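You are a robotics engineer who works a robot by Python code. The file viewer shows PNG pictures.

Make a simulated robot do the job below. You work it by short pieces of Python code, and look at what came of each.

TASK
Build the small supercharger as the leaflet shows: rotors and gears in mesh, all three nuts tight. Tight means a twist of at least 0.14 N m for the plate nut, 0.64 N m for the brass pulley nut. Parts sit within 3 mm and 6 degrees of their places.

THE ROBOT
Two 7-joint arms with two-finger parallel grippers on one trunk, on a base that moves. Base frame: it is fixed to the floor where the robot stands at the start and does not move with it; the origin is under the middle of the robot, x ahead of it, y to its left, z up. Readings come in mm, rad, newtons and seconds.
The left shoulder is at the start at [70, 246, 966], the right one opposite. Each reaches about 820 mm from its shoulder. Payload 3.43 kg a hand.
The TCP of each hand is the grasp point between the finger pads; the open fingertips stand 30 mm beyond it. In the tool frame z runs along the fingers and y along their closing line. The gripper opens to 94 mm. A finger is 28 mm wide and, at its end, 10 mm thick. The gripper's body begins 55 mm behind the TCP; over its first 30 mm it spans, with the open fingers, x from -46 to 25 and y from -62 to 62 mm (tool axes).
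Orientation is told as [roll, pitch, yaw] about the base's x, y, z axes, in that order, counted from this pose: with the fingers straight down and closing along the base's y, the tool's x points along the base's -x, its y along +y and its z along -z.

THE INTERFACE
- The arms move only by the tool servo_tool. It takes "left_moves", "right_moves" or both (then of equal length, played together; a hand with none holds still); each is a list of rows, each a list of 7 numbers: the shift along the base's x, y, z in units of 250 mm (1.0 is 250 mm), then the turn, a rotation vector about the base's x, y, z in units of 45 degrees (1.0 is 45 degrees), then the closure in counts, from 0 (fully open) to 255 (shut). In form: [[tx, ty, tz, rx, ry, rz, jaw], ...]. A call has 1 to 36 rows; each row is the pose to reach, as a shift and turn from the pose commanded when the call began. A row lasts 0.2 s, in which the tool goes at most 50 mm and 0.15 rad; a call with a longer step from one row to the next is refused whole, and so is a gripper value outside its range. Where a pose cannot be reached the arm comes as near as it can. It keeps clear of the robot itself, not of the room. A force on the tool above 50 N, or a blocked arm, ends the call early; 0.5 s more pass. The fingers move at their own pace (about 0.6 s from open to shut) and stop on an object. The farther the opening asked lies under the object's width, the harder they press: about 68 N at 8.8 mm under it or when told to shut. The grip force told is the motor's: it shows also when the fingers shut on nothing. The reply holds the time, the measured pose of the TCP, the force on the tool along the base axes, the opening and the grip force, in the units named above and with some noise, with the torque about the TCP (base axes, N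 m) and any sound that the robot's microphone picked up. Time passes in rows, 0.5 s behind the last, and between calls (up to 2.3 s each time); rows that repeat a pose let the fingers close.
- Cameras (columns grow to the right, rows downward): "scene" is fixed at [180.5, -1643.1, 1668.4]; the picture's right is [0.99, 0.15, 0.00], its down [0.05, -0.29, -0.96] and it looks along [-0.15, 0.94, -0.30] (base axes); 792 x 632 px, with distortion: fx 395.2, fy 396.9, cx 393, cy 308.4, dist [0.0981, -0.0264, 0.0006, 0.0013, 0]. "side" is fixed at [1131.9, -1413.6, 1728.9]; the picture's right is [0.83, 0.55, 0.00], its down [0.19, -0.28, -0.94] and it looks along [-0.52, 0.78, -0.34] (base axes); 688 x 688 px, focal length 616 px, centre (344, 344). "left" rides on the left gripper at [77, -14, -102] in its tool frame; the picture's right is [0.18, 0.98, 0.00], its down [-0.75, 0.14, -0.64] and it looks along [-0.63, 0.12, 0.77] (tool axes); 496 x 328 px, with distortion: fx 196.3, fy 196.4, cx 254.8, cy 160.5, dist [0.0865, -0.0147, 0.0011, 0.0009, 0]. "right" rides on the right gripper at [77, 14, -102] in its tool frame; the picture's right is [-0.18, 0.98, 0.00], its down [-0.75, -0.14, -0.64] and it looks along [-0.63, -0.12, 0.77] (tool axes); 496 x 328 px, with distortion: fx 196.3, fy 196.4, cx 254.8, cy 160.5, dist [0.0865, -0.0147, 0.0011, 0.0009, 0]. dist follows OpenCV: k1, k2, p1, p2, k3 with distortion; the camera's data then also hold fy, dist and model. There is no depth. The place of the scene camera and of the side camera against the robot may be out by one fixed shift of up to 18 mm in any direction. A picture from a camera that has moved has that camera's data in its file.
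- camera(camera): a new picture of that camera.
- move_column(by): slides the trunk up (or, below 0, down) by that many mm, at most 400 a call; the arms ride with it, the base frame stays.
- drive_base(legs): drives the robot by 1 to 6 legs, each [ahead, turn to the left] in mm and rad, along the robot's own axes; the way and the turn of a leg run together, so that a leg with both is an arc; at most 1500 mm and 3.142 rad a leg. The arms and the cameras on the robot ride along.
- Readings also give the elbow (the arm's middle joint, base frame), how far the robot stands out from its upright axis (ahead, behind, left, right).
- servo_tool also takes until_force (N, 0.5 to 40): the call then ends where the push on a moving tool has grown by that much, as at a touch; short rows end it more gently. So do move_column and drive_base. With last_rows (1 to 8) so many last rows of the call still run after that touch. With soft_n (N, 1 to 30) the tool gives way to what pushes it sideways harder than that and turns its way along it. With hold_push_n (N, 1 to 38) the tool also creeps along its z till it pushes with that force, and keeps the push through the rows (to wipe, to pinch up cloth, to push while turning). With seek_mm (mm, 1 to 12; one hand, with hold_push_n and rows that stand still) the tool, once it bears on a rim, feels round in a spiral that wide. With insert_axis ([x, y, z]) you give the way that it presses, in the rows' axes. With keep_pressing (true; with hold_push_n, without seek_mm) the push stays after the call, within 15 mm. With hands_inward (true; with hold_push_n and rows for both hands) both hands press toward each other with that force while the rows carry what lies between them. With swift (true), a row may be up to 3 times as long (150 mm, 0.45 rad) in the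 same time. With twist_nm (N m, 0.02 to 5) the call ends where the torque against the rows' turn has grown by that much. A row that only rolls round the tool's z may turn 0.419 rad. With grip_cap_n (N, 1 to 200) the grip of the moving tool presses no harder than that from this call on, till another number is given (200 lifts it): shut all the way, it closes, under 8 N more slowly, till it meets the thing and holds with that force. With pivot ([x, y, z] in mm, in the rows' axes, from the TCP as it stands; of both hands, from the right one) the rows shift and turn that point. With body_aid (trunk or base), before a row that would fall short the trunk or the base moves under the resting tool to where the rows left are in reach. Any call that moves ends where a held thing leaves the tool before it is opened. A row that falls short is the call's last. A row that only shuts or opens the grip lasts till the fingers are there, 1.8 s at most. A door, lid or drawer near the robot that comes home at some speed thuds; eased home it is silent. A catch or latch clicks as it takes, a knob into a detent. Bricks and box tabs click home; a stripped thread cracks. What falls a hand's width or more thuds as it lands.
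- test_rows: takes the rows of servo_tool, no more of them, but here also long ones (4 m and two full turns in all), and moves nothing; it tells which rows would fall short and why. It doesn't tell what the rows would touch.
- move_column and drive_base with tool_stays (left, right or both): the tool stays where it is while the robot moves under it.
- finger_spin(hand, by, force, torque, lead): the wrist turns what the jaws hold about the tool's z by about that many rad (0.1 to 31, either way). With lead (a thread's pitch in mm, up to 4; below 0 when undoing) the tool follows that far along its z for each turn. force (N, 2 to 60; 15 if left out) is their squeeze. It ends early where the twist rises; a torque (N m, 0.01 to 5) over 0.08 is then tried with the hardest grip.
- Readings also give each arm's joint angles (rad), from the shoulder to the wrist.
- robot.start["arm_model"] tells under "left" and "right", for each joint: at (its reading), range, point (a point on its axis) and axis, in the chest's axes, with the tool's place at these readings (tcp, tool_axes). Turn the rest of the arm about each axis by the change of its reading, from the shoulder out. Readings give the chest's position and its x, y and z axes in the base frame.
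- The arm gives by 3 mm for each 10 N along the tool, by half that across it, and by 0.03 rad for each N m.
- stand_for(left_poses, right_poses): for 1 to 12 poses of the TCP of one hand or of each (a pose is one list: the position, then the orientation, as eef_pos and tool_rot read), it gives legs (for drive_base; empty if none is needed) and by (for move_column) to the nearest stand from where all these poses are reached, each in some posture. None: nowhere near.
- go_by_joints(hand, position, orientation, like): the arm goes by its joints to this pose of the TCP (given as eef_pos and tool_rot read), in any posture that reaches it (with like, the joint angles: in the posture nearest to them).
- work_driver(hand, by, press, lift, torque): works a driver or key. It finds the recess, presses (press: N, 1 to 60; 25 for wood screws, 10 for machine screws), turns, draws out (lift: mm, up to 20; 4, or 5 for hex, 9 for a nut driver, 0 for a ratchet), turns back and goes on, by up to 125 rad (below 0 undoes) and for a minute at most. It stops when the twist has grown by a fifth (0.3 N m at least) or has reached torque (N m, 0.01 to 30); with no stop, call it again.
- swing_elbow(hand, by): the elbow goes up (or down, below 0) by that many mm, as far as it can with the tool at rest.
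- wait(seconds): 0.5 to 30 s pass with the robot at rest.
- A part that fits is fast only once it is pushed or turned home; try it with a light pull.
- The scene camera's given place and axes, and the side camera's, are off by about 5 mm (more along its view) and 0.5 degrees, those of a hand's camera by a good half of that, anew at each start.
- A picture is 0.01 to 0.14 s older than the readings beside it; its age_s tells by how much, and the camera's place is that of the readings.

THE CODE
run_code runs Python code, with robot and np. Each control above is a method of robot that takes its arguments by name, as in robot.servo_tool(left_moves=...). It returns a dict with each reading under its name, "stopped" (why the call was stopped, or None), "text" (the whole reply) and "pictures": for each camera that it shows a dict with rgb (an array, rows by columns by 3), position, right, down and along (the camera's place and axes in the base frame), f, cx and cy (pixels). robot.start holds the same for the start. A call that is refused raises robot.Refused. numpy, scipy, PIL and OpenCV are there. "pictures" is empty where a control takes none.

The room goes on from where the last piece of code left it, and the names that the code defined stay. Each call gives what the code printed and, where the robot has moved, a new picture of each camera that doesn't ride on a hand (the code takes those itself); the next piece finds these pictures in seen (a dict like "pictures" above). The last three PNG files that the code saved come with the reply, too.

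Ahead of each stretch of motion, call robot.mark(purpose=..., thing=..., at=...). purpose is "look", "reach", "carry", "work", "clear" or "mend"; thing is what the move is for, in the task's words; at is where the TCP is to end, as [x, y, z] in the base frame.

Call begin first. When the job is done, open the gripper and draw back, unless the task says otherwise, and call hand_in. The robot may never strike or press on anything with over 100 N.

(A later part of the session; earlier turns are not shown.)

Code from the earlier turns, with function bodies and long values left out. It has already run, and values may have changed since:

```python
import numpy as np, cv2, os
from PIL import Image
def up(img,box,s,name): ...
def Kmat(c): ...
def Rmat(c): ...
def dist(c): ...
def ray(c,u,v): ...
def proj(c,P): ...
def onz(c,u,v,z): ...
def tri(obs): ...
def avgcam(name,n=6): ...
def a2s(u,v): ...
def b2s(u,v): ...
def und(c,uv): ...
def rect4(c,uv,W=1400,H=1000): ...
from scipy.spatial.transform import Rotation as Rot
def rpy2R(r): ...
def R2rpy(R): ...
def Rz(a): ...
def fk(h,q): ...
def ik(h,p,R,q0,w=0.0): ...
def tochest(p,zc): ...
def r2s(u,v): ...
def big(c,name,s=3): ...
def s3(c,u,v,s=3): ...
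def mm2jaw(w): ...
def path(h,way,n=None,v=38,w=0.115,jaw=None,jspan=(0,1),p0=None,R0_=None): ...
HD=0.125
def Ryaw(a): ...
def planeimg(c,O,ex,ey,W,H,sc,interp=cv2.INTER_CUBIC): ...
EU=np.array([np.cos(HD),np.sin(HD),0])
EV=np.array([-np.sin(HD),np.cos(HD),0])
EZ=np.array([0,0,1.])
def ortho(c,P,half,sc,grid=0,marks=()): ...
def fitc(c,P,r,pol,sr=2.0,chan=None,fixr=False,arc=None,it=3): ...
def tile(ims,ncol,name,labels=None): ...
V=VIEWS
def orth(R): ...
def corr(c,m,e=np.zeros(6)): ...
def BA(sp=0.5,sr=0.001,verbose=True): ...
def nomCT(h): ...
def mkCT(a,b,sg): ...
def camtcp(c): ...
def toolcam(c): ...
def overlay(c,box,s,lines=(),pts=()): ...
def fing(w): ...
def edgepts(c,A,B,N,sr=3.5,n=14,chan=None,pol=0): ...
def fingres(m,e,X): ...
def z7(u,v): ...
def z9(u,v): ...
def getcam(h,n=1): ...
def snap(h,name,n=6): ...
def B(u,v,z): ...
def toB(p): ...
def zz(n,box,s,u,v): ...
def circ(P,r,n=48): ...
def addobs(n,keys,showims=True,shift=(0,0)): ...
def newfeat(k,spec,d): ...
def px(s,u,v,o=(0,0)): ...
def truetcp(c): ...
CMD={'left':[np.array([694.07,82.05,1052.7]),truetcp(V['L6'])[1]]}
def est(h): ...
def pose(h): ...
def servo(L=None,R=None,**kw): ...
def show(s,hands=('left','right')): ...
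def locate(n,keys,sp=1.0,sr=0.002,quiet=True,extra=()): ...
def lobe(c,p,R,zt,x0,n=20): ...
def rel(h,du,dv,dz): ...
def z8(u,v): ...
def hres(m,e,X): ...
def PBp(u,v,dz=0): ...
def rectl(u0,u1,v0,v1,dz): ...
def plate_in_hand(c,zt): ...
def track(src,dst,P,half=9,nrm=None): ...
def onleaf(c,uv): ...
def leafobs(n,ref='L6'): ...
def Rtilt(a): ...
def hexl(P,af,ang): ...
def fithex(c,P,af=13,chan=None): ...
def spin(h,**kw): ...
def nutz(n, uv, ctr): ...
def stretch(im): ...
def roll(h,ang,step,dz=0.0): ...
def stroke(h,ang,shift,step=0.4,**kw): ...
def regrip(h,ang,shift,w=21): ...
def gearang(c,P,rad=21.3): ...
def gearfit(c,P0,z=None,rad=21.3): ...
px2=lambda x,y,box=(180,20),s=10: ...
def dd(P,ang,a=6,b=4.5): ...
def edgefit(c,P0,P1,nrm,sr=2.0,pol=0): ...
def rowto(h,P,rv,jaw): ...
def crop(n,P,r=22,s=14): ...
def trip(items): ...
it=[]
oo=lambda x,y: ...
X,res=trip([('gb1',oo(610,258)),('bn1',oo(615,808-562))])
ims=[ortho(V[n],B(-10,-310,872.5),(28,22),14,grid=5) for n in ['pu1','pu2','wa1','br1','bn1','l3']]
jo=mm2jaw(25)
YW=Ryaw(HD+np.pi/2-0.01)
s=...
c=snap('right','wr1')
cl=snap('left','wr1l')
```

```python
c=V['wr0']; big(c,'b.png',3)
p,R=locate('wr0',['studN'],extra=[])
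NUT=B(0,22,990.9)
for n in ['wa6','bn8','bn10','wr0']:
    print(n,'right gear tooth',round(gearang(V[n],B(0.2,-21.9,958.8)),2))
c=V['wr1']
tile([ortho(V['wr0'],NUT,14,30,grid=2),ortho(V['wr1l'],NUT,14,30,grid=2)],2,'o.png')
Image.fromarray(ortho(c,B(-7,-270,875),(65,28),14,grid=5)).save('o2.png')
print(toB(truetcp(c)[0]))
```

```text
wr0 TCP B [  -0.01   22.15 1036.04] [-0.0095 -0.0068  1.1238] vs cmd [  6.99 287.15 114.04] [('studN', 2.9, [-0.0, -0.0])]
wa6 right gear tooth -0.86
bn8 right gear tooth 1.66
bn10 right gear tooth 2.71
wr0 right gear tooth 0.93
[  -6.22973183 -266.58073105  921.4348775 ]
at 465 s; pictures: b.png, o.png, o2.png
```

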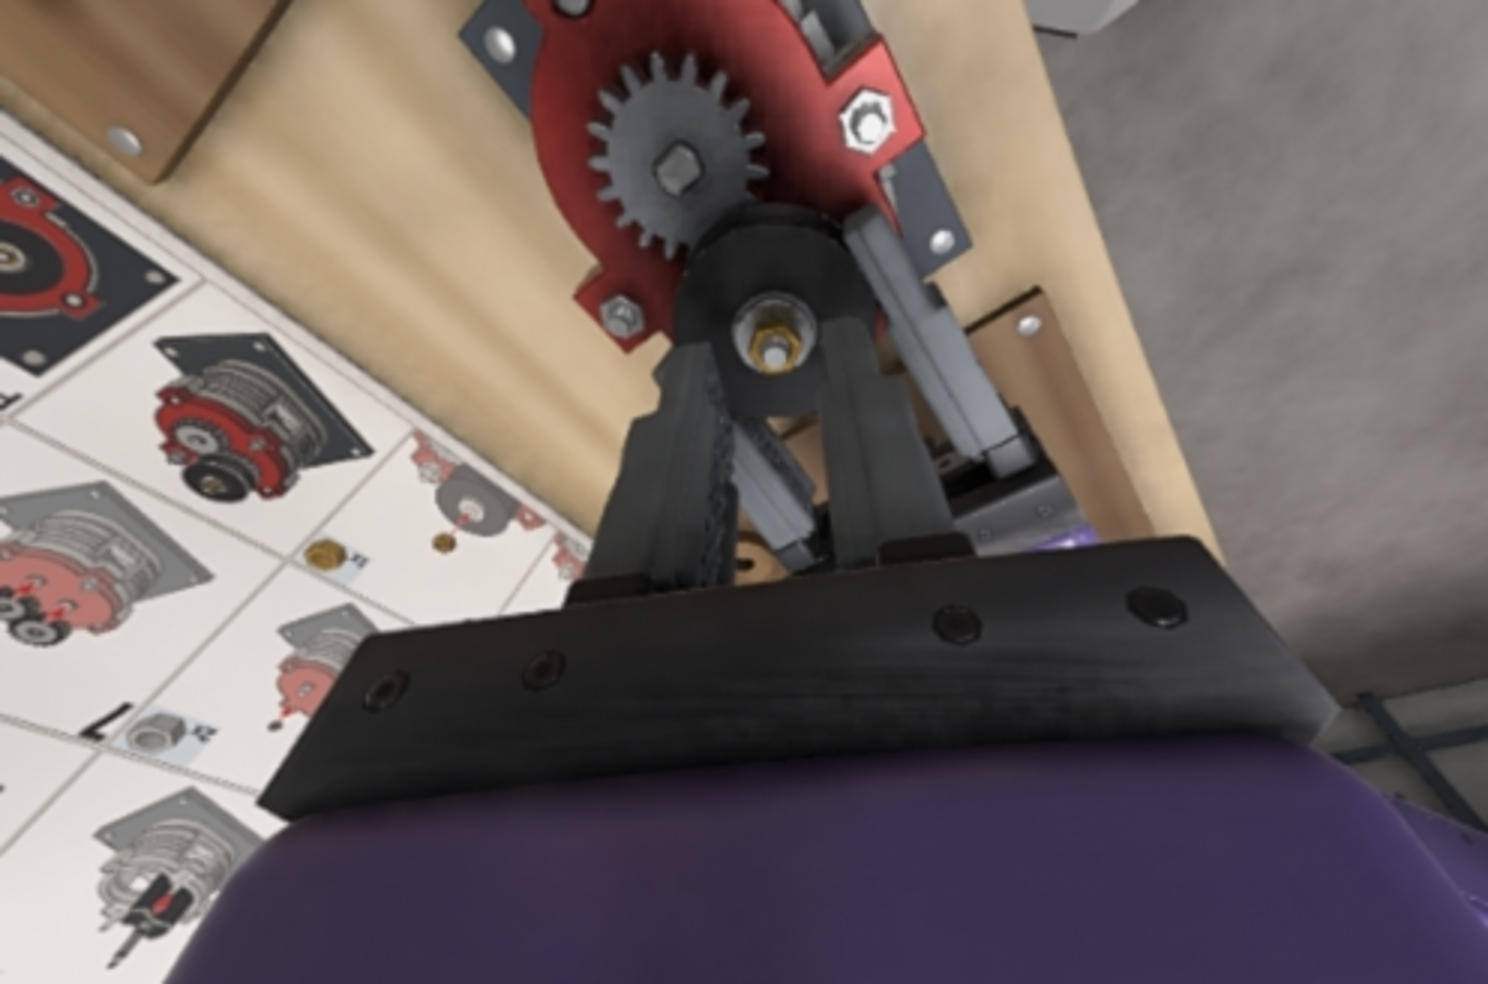

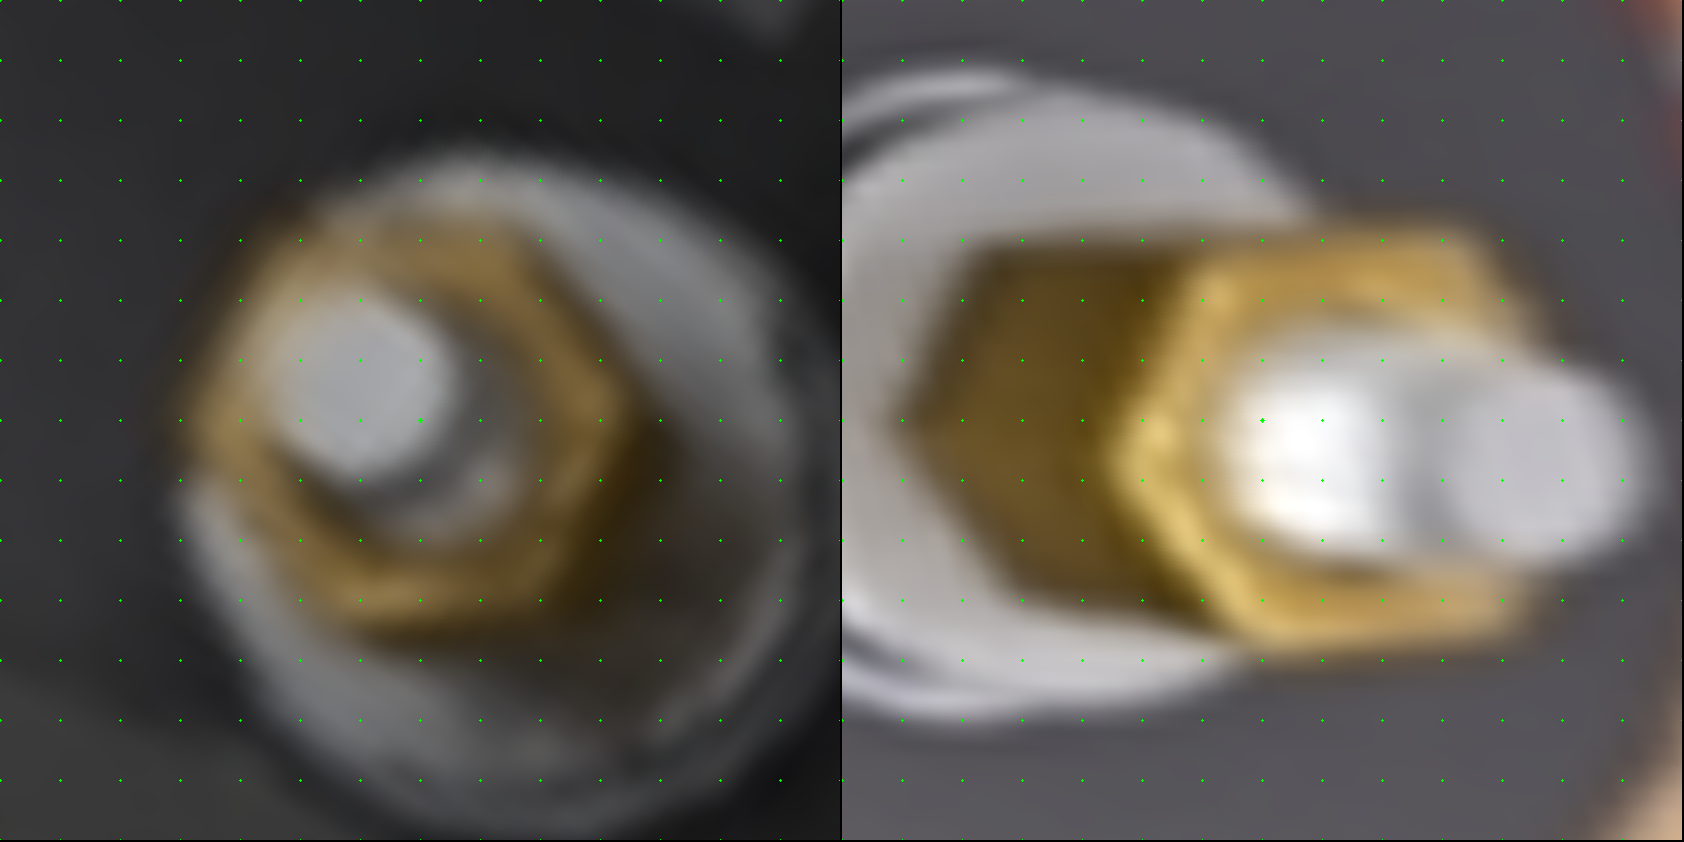

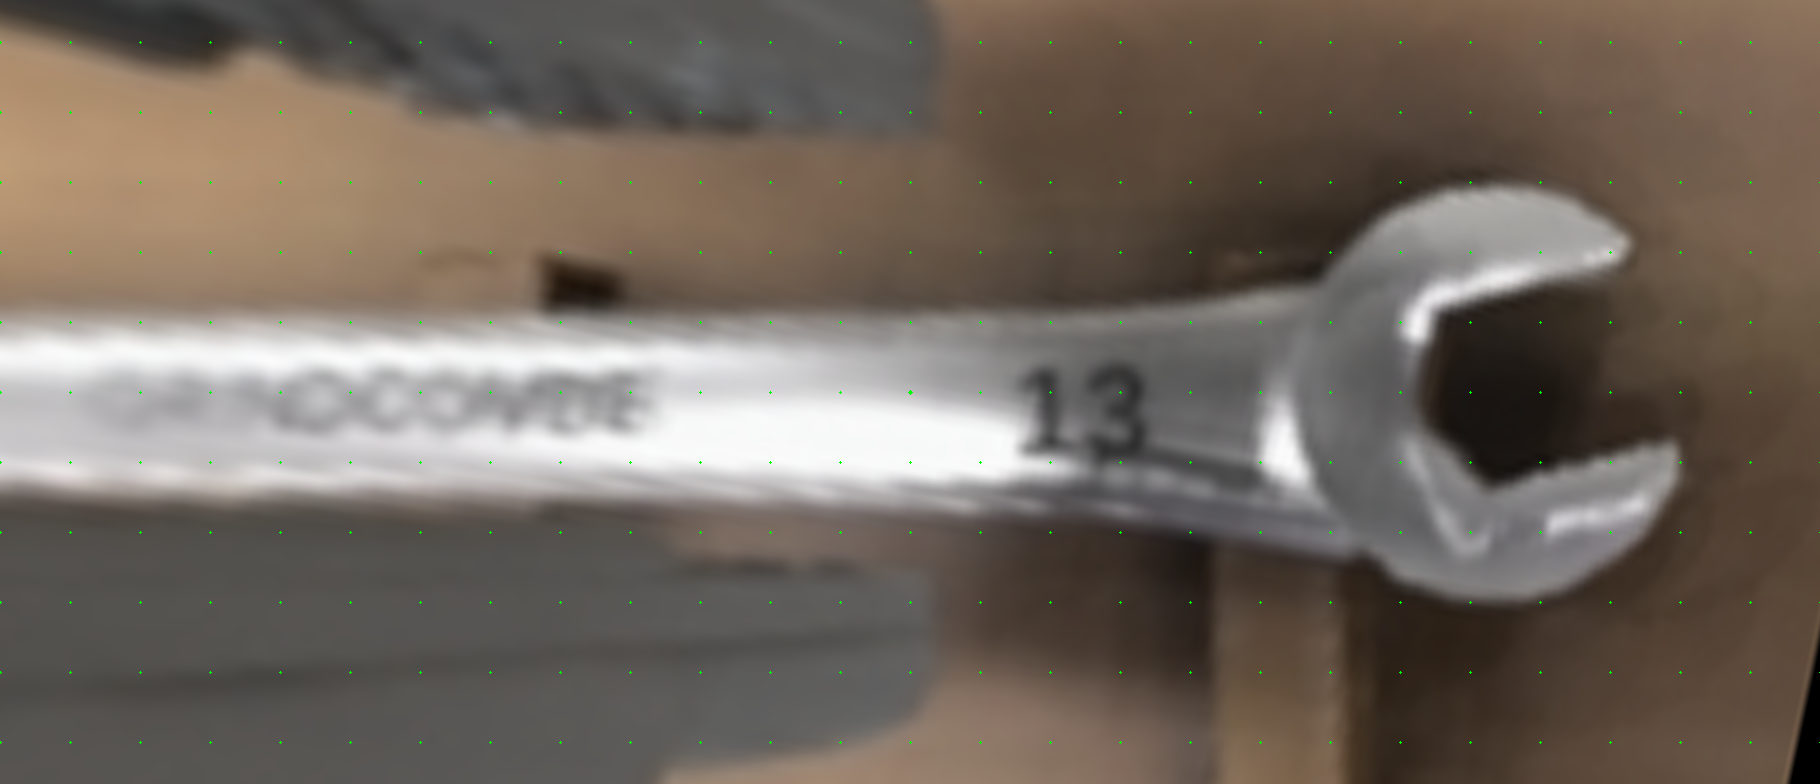

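```python
s=servo(R=path('right',[(rel('right',-2.0,2.8,-12),None),(rel('right',-2.0,2.8,-25.6),None)],v=5),until_force=3)
show(s,['right'])
if not s['stopped']:
    s=servo(R=[[0.,0,0,0,0,0,255.]],grip_cap_n=200); show(s,['right'])
c=snap('right','wr2'); big(c,'b.png',3)
WPICK=[CMD['right'][0].copy(),CMD['right'][1].copy(),est('right')]
def toolortho(c,ctr,half,sc,grid=0):
    """view in the tool's x-y plane at tool point ctr; picture up = tool +x, right = tool +y"""
    p,R=truetcp(c); hw,hh=half
    O=p+R@(np.array(ctr,float)+[hh,-hw,0])
    im=planeimg(c,O,R[:,1],-R[:,0],2*hw,2*hh,sc).copy()
    if grid:
        for k in np.arange(-(hw//grid)*grid,hw+1e-6,grid):
            for l in np.arange(-(hh//grid)*grid,hh+1e-6,grid):
                cv2.circle(im,(int(round((hw+k)*sc)),int(round((hh+l)*sc))),3 if (k==0 and l==0) else 1,(0,255,0),-1)
    return im
Image.fromarray(toolortho(c,[45,0,20.5],(22,22),24,grid=2)).save('o.png')
```

```text
t 467.1 stopped: None []
right B [  -8.3 -263.8  897.8] [-0.009 -0.004  1.555] est-cmd [ 0.7 -1.6  1.4] F [-0.2, -0.5, 0.1] T [-0.05, -0.02, -0.01] open 26.2 g 0.1 q [ 2.24  1.06  0.58  2.15 -1.16 -1.27 -0.28]
t 467.6 stopped: None []
right B [  -8.3 -263.8  897.7] [-0.009 -0.004  1.556] est-cmd [ 0.7 -1.6  1.3] F [-0.2, 1.1, -0.4] T [-0.01, -0.03, -0.02] open 13.3 g 68.1 q [ 2.24  1.06  0.58  2.15 -1.16 -1.27 -0.28]
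at 468 s; pictures: scene, side, b.png, o.png
```

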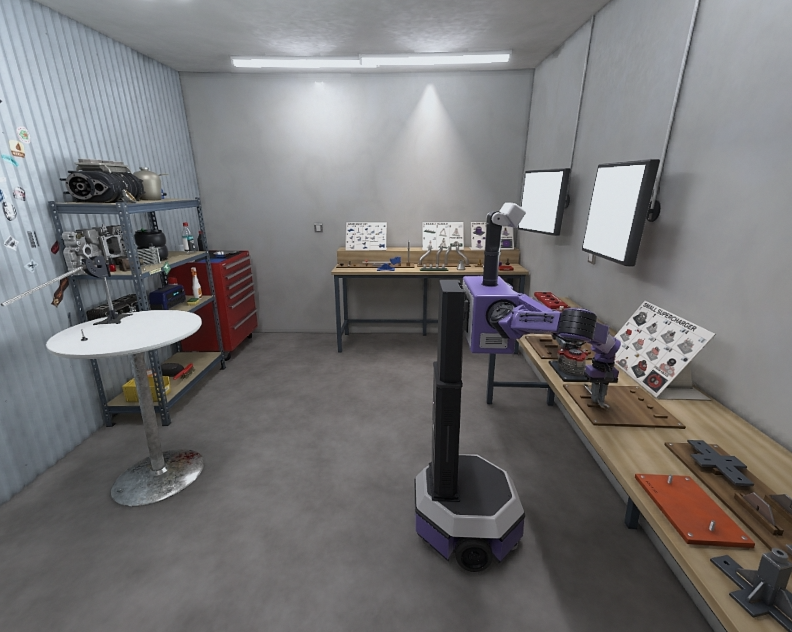

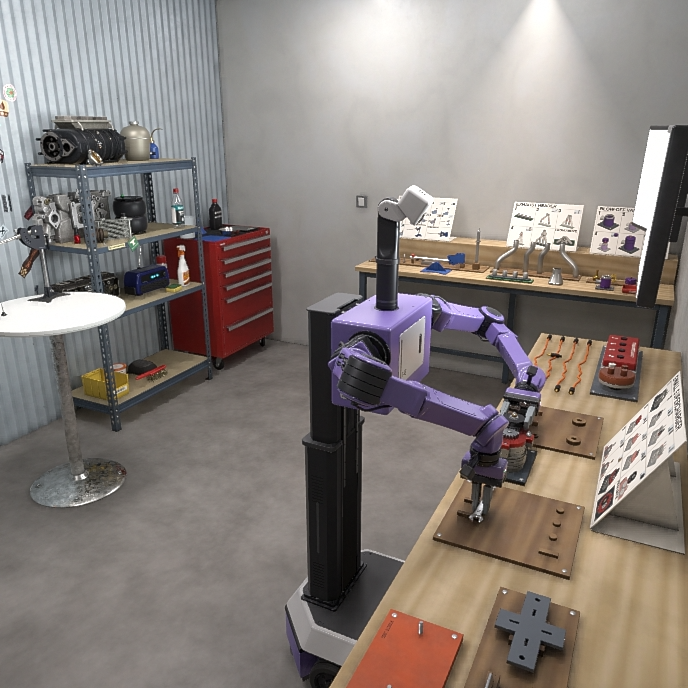

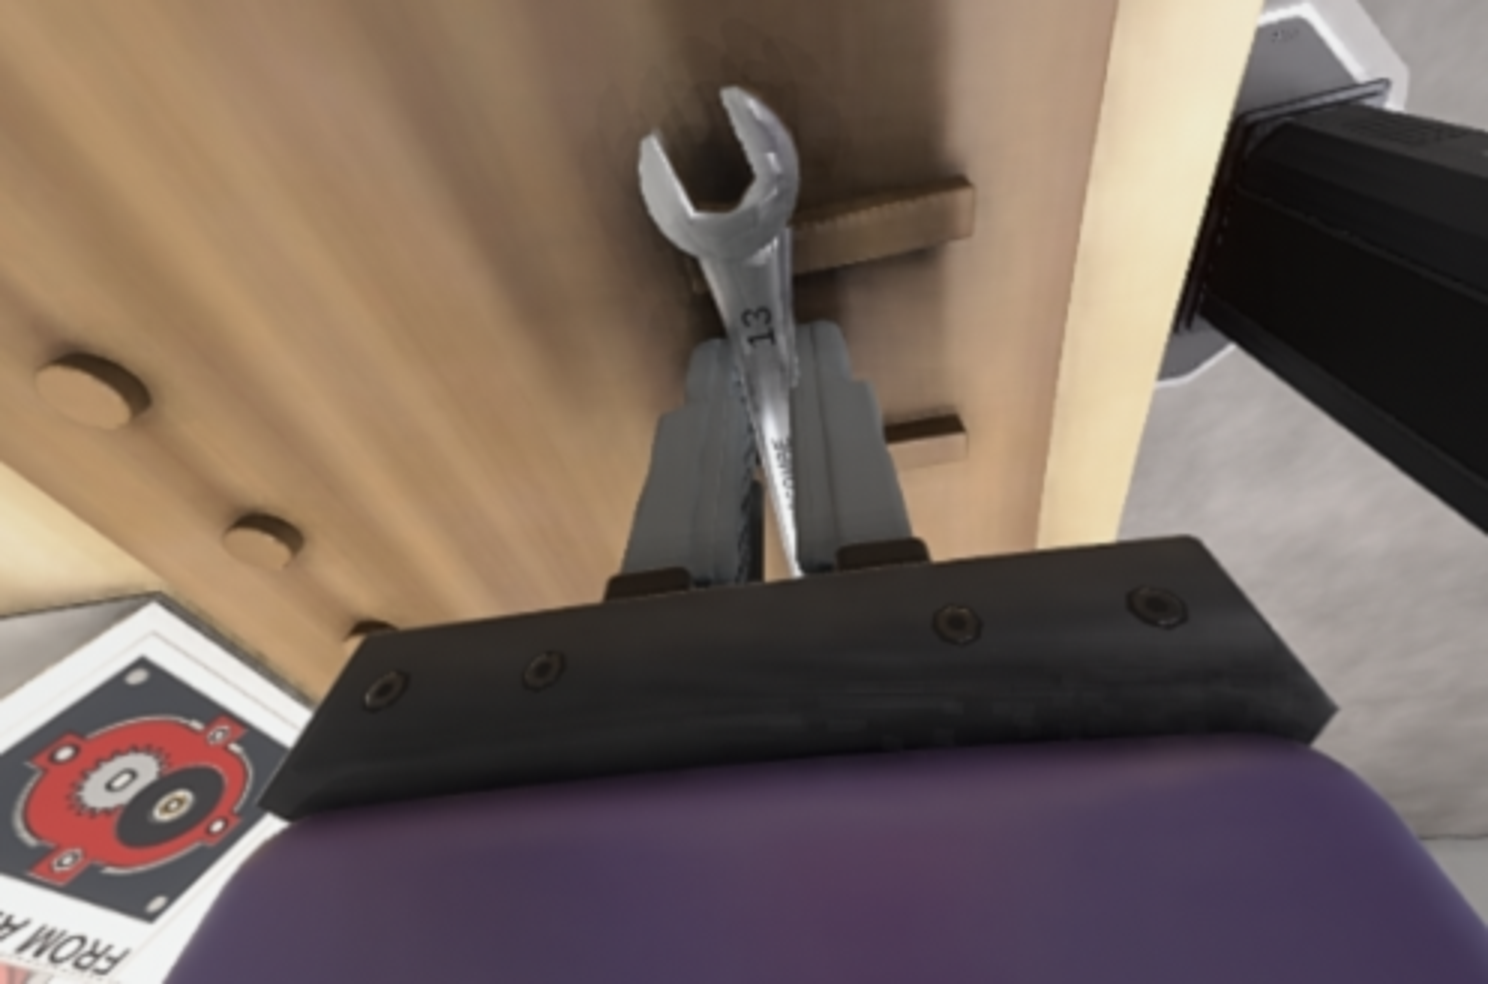

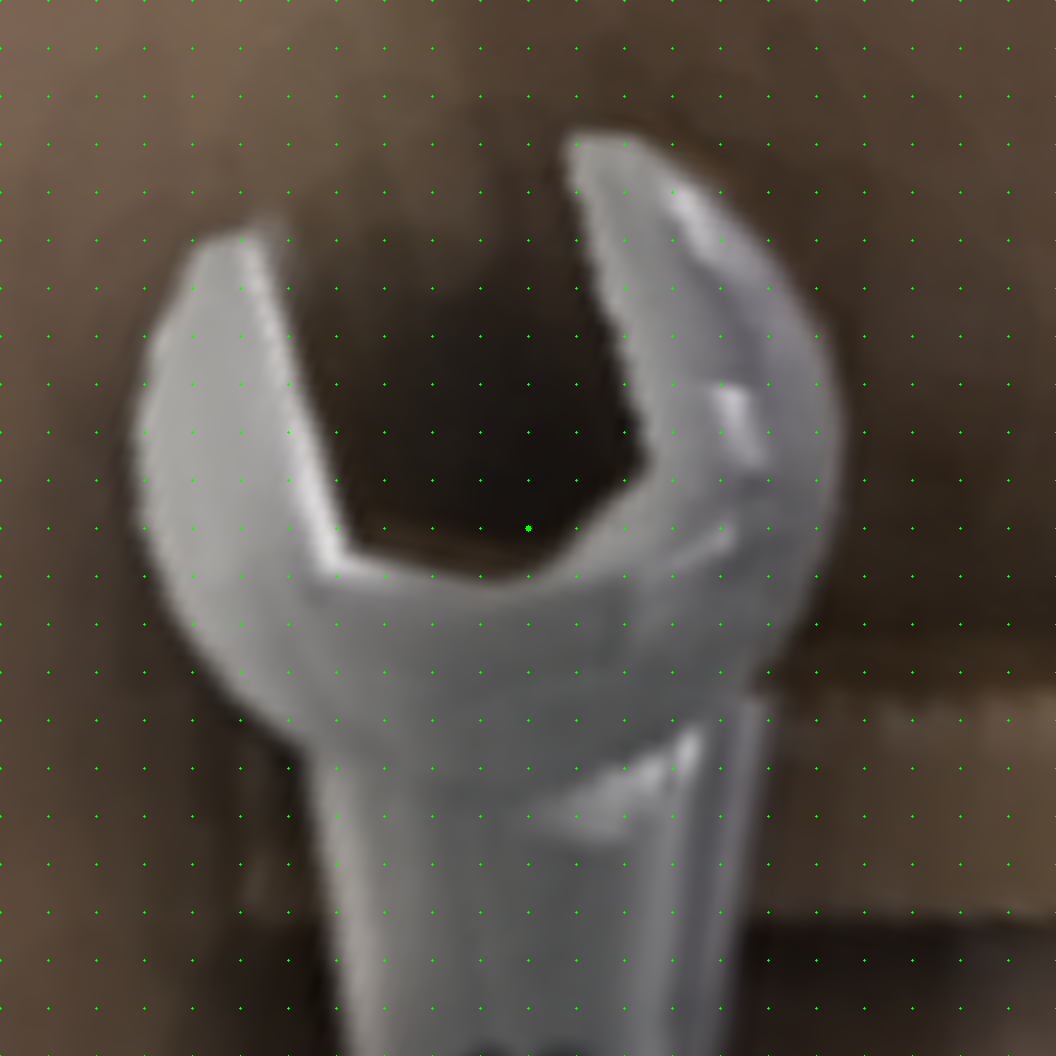

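```python
JC=np.array([49.2,-2.4,22.2])      # seat of the nut in the jaws, top face
JA=np.radians(15.2)
nutdir=np.radians(95.0)
psi=nutdir+np.pi-JA
YJ=Ryaw(HD+psi)
dj=EU*np.cos(nutdir)+EV*np.sin(nutdir)
CMD['right']=[est('right')[0],CMD['right'][1]]
tg=B(0,22,0)-YJ@JC-dj*26; tg[2]=1017.5
rows=path('right',[(rel('right',0,0,38),None),(B(-8,-240,1000),Ryaw(HD+2.35)),(B(-8,-150,1030),Ryaw(HD+3.75)),(tg-dj*22+EZ*7,Ryaw(HD+psi-0.05)),(tg,YJ)],v=28,w=0.125)
print(len(rows),toB(tg),robot.test_rows(right_moves=rows)['text'])
```

```text
31 [  -4.08445045  -52.74848944 1017.5       ] every row is in reach
at 468 s; pictures: scene, side
```

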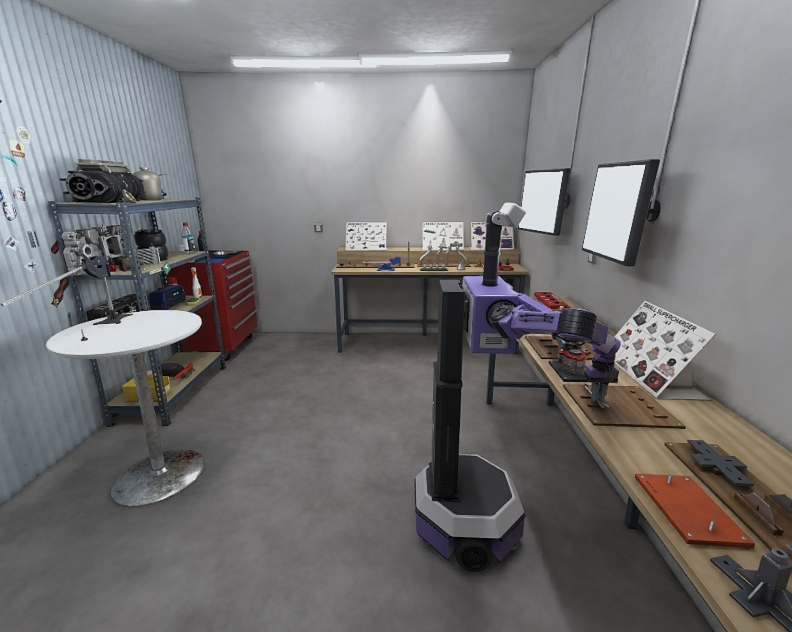

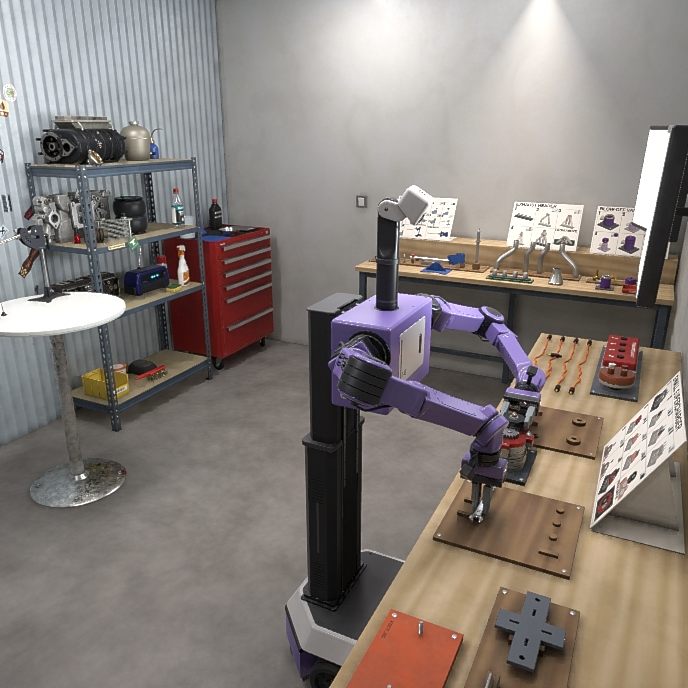

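```python
robot.mark(purpose='carry',thing='wrench',at=[float(x) for x in tg+dj*26])
s=servo(R=rows); show(s)
c=snap('right','wr3'); big(c,'b.png',3)
cl=snap('left','wr3l'); up(cl['rgb'],(200,50,320,150),10,'wr3l.png')
Image.fromarray(toolortho(c,[55,0,22.2],(24,28),20,grid=2)).save('o.png')
```

```text
t 474.3 stopped: None []
left B [ -0.3  43.3 974.6] [-0.03   1.385  1.529] est-cmd [-0.9 -0.2  1.1] F [0.2, -0.7, -0.4] T [-0.01, 0.0, 0.0] open 56.4 g 40.4 q [ 1.09  1.04  1.64  2.02  2.57  0.65 -1.83]
right B [  -3.8  -52.4 1015.6] [-0.009 -0.008 -1.758] est-cmd [ 0.3  0.3 -1.9] F [0.4, -0.2, -1.0] T [0.0, 0.0, 0.0] open 13.3 g 67.9 q [ 1.96  0.55  1.3   1.97 -0.77 -1.68 -2.68]
at 474 s; pictures: scene, side, b.png, wr3l.png, o.png
```

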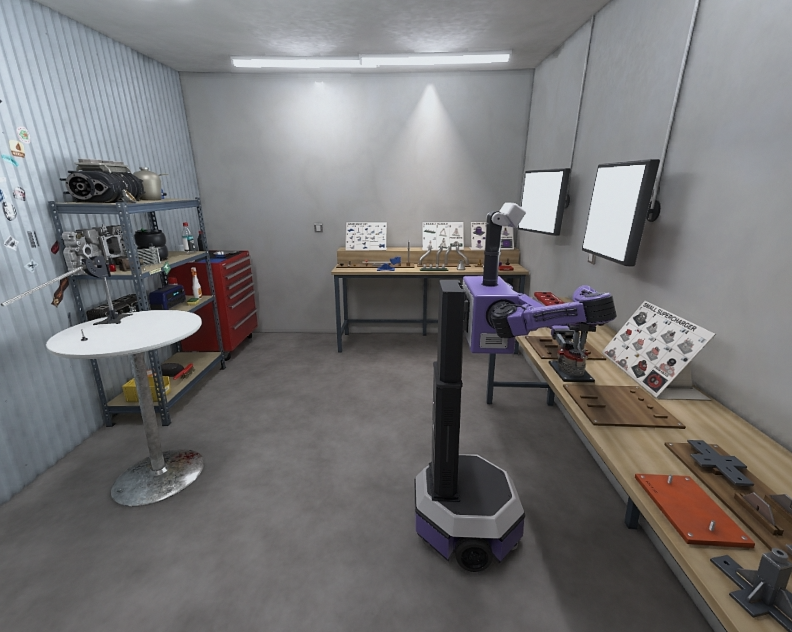

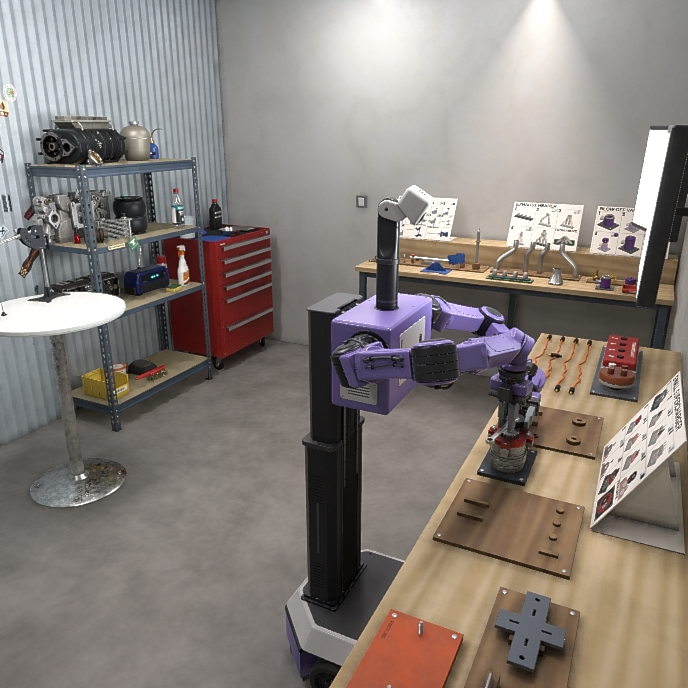

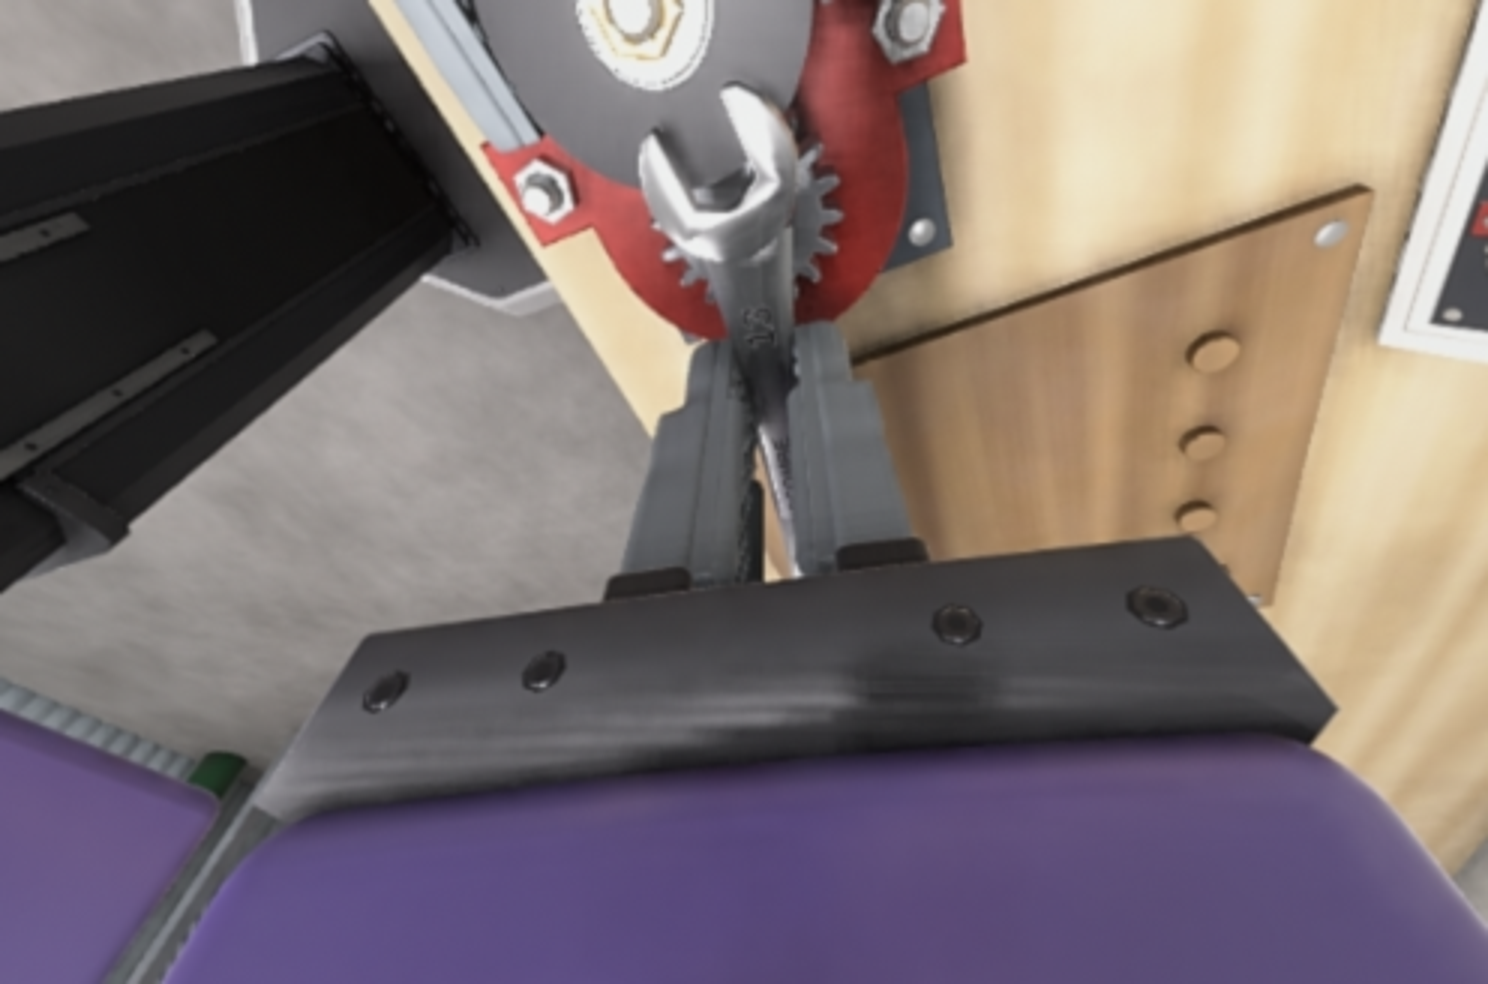

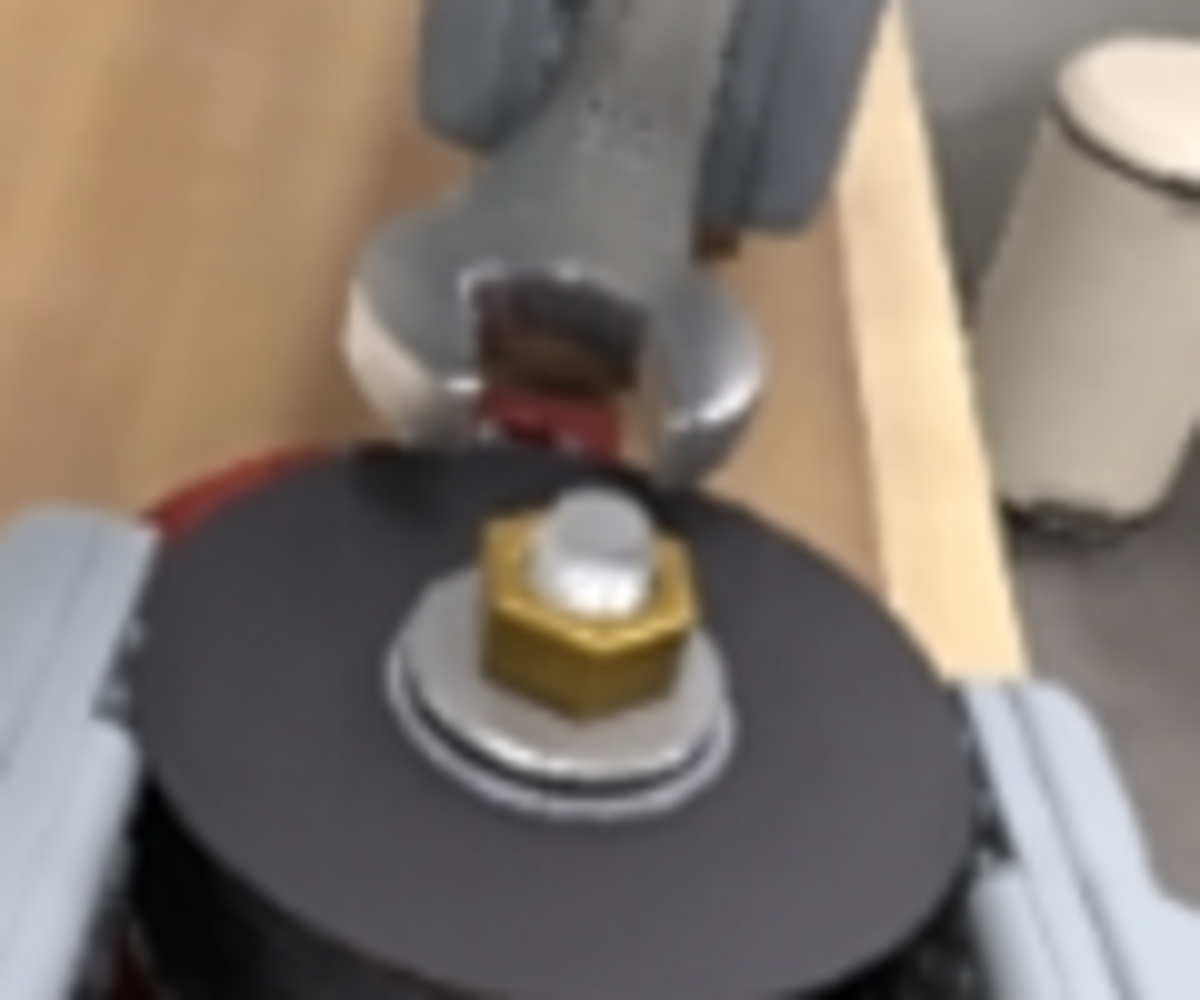

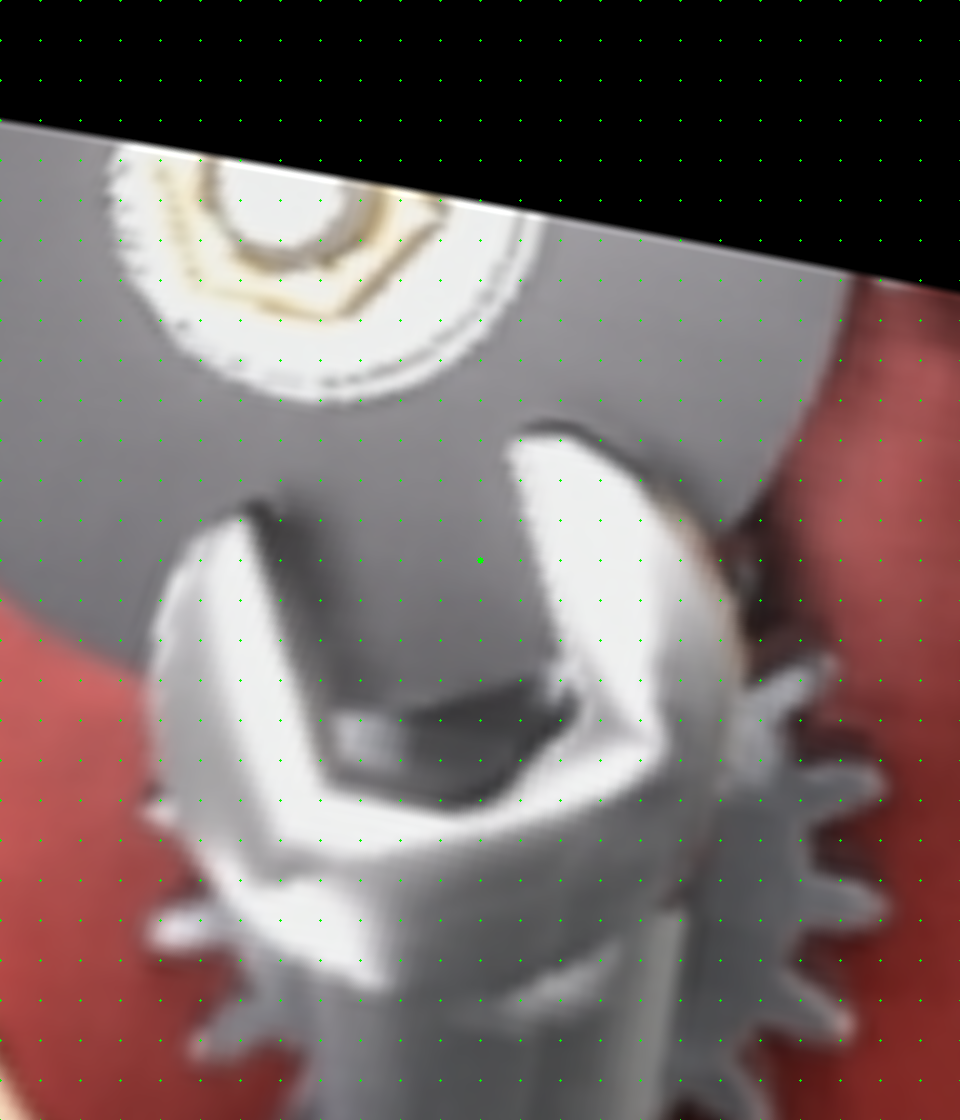

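```python
c=V['wr3']
p,R=locate('wr3',['studN','studF','b_fR'])
cl=V['wr3l']
# refine the left camera on the washer's rim and the shaft tip
q,r2,res=fitc(cl,B(0,22,981.2),28.7,0,sr=3,arc=(HD+0.6,HD+2.6),fixr=True); print('pulley by left cam',toB(q))
pxl=lambda x,y:px2(x,y,(200,50),10)
def zat(uv,P):
    o=cl['position']; X=onz(cl,uv[0],uv[1],950.0); d=X-o
    t=((P-o)[:2]@d[:2])/(d[:2]@d[:2]); Y=o+t*d; return Y[2],np.linalg.norm((Y-P)[:2])
T=lambda x,y,z=22.2:p+R@np.array([55+(560-y)/20,(x-480)/20,z])
nutc=T(291,177,24.7); print('nut centre',toB(nutc))
tipm=T(243,515); tipp=T(510,443)
print('tip -u',toB(tipm),zat(pxl(668,432),tipm),'bottom',zat(pxl(660,490),tipm))
print('tip +u',toB(tipp),zat(pxl(478,390),tipp),'bottom',zat(pxl(470,450),tipp))
front=nutc+dj*7.5
print('nut front corner top',zat(pxl(597,648),front),'bottom',zat(pxl(580,718),front))
print('shaft top',zat(pxl(598,522),nutc))
```

```text
wr3 TCP B [  -3.71  -51.85 1015.09] [-0.0082 -0.0092 -1.7579] vs cmd [ 0.37  0.9  -2.41] [('studN', 3.1, [0.0, -0.0]), ('studF', 2.9, [-0.2, -0.0]), ('b_fR', 5.0, [0.2, 0.2])]
pulley by left cam [ -0.98808334  20.36949688 981.2       ]
nut centre [  0.55530459  22.57319245 989.78484208]
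tip -u [ -4.92190689   6.43418215 992.45925806] (np.float64(994.338831133676), np.float64(0.3952177229397603)) bottom (np.float64(989.9604993849777), np.float64(0.8334958936289977))
tip +u [  8.86409806   7.48696272 992.31705923] (np.float64(995.4871094898916), np.float64(0.9325334788527019)) bottom (np.float64(991.0445478906569), np.float64(1.041586323712401))
nut front corner top (np.float64(993.4722579801813), np.float64(0.7607020504433954)) bottom (np.float64(988.0166017117575), np.float64(0.7521885085954756))
shaft top (np.float64(997.1513955578023), np.float64(0.6442949218270653))
at 474 s; pictures: none, as the robot has not moved
```

```python
p0,R0=pose('right'); Ra=R
dz=np.radians(1.0); Rz=Rot.from_rotvec([0,0,dz]).as_matrix()
jc0=Ra@JC; shift=Ra@np.array([25.0,-7.15,0]); shift[2]=0
dirj=shift/np.linalg.norm(shift)
lat=(jc0-Rz@jc0); lat[2]=0
jd=Ra@np.array([np.cos(JA),-np.sin(JA),0]); jd[2]=0; jd/=np.linalg.norm(jd); jd=Rz@jd
end=p0+shift+lat-EZ*1.0-jd*0.3
robot.mark(purpose='work',thing='wrench on the brass nut',at=[float(x) for x in end])
s=servo(R=path('right',[(end-jd*19,Rz@R0),(end,Rz@R0)],v=2.2),until_force=4); show(s)
c=snap('right','wr4')
cl=snap('left','wr4l'); up(cl['rgb'],(200,50,320,150),10,'wr4l.png')
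Image.fromarray(toolortho(c,[55,0,22.2],(24,22),20,grid=2)).save('o.png')
```

```text
t 476.6 stopped: stopped in row 9 (right hand): the force on the tool changed by as much as was asked; the commanded pose now lies on the row's line, as far along as the tool got ["stopped in row 9 (right hand): the force on the tool changed by as much as was asked; the commanded pose now lies on the row's line, as far along as the tool got"]
left B [ -0.2  43.4 974.6] [1.317 0.748 2.957] est-cmd [-0.8 -0.1  1.1] F [0.7, 0.4, 0.4] T [0.03, -0.05, 0.0] open 56.4 g 41.6 q [ 1.09  1.04  1.64  2.02  2.57  0.66 -1.83]
right B [  -3.7  -41.4 1015.7] [-0.013 -0.001 -0.928] est-cmd [0. 0. 0.] F [-0.2, -1.3, 0.2] T [-0.01, 0.02, 0.06] open 13.3 g 67.8 q [ 1.96  0.52  1.3   1.94 -0.76 -1.67 -2.69]
at 477 s; pictures: scene, side, wr4l.png, o.png
```

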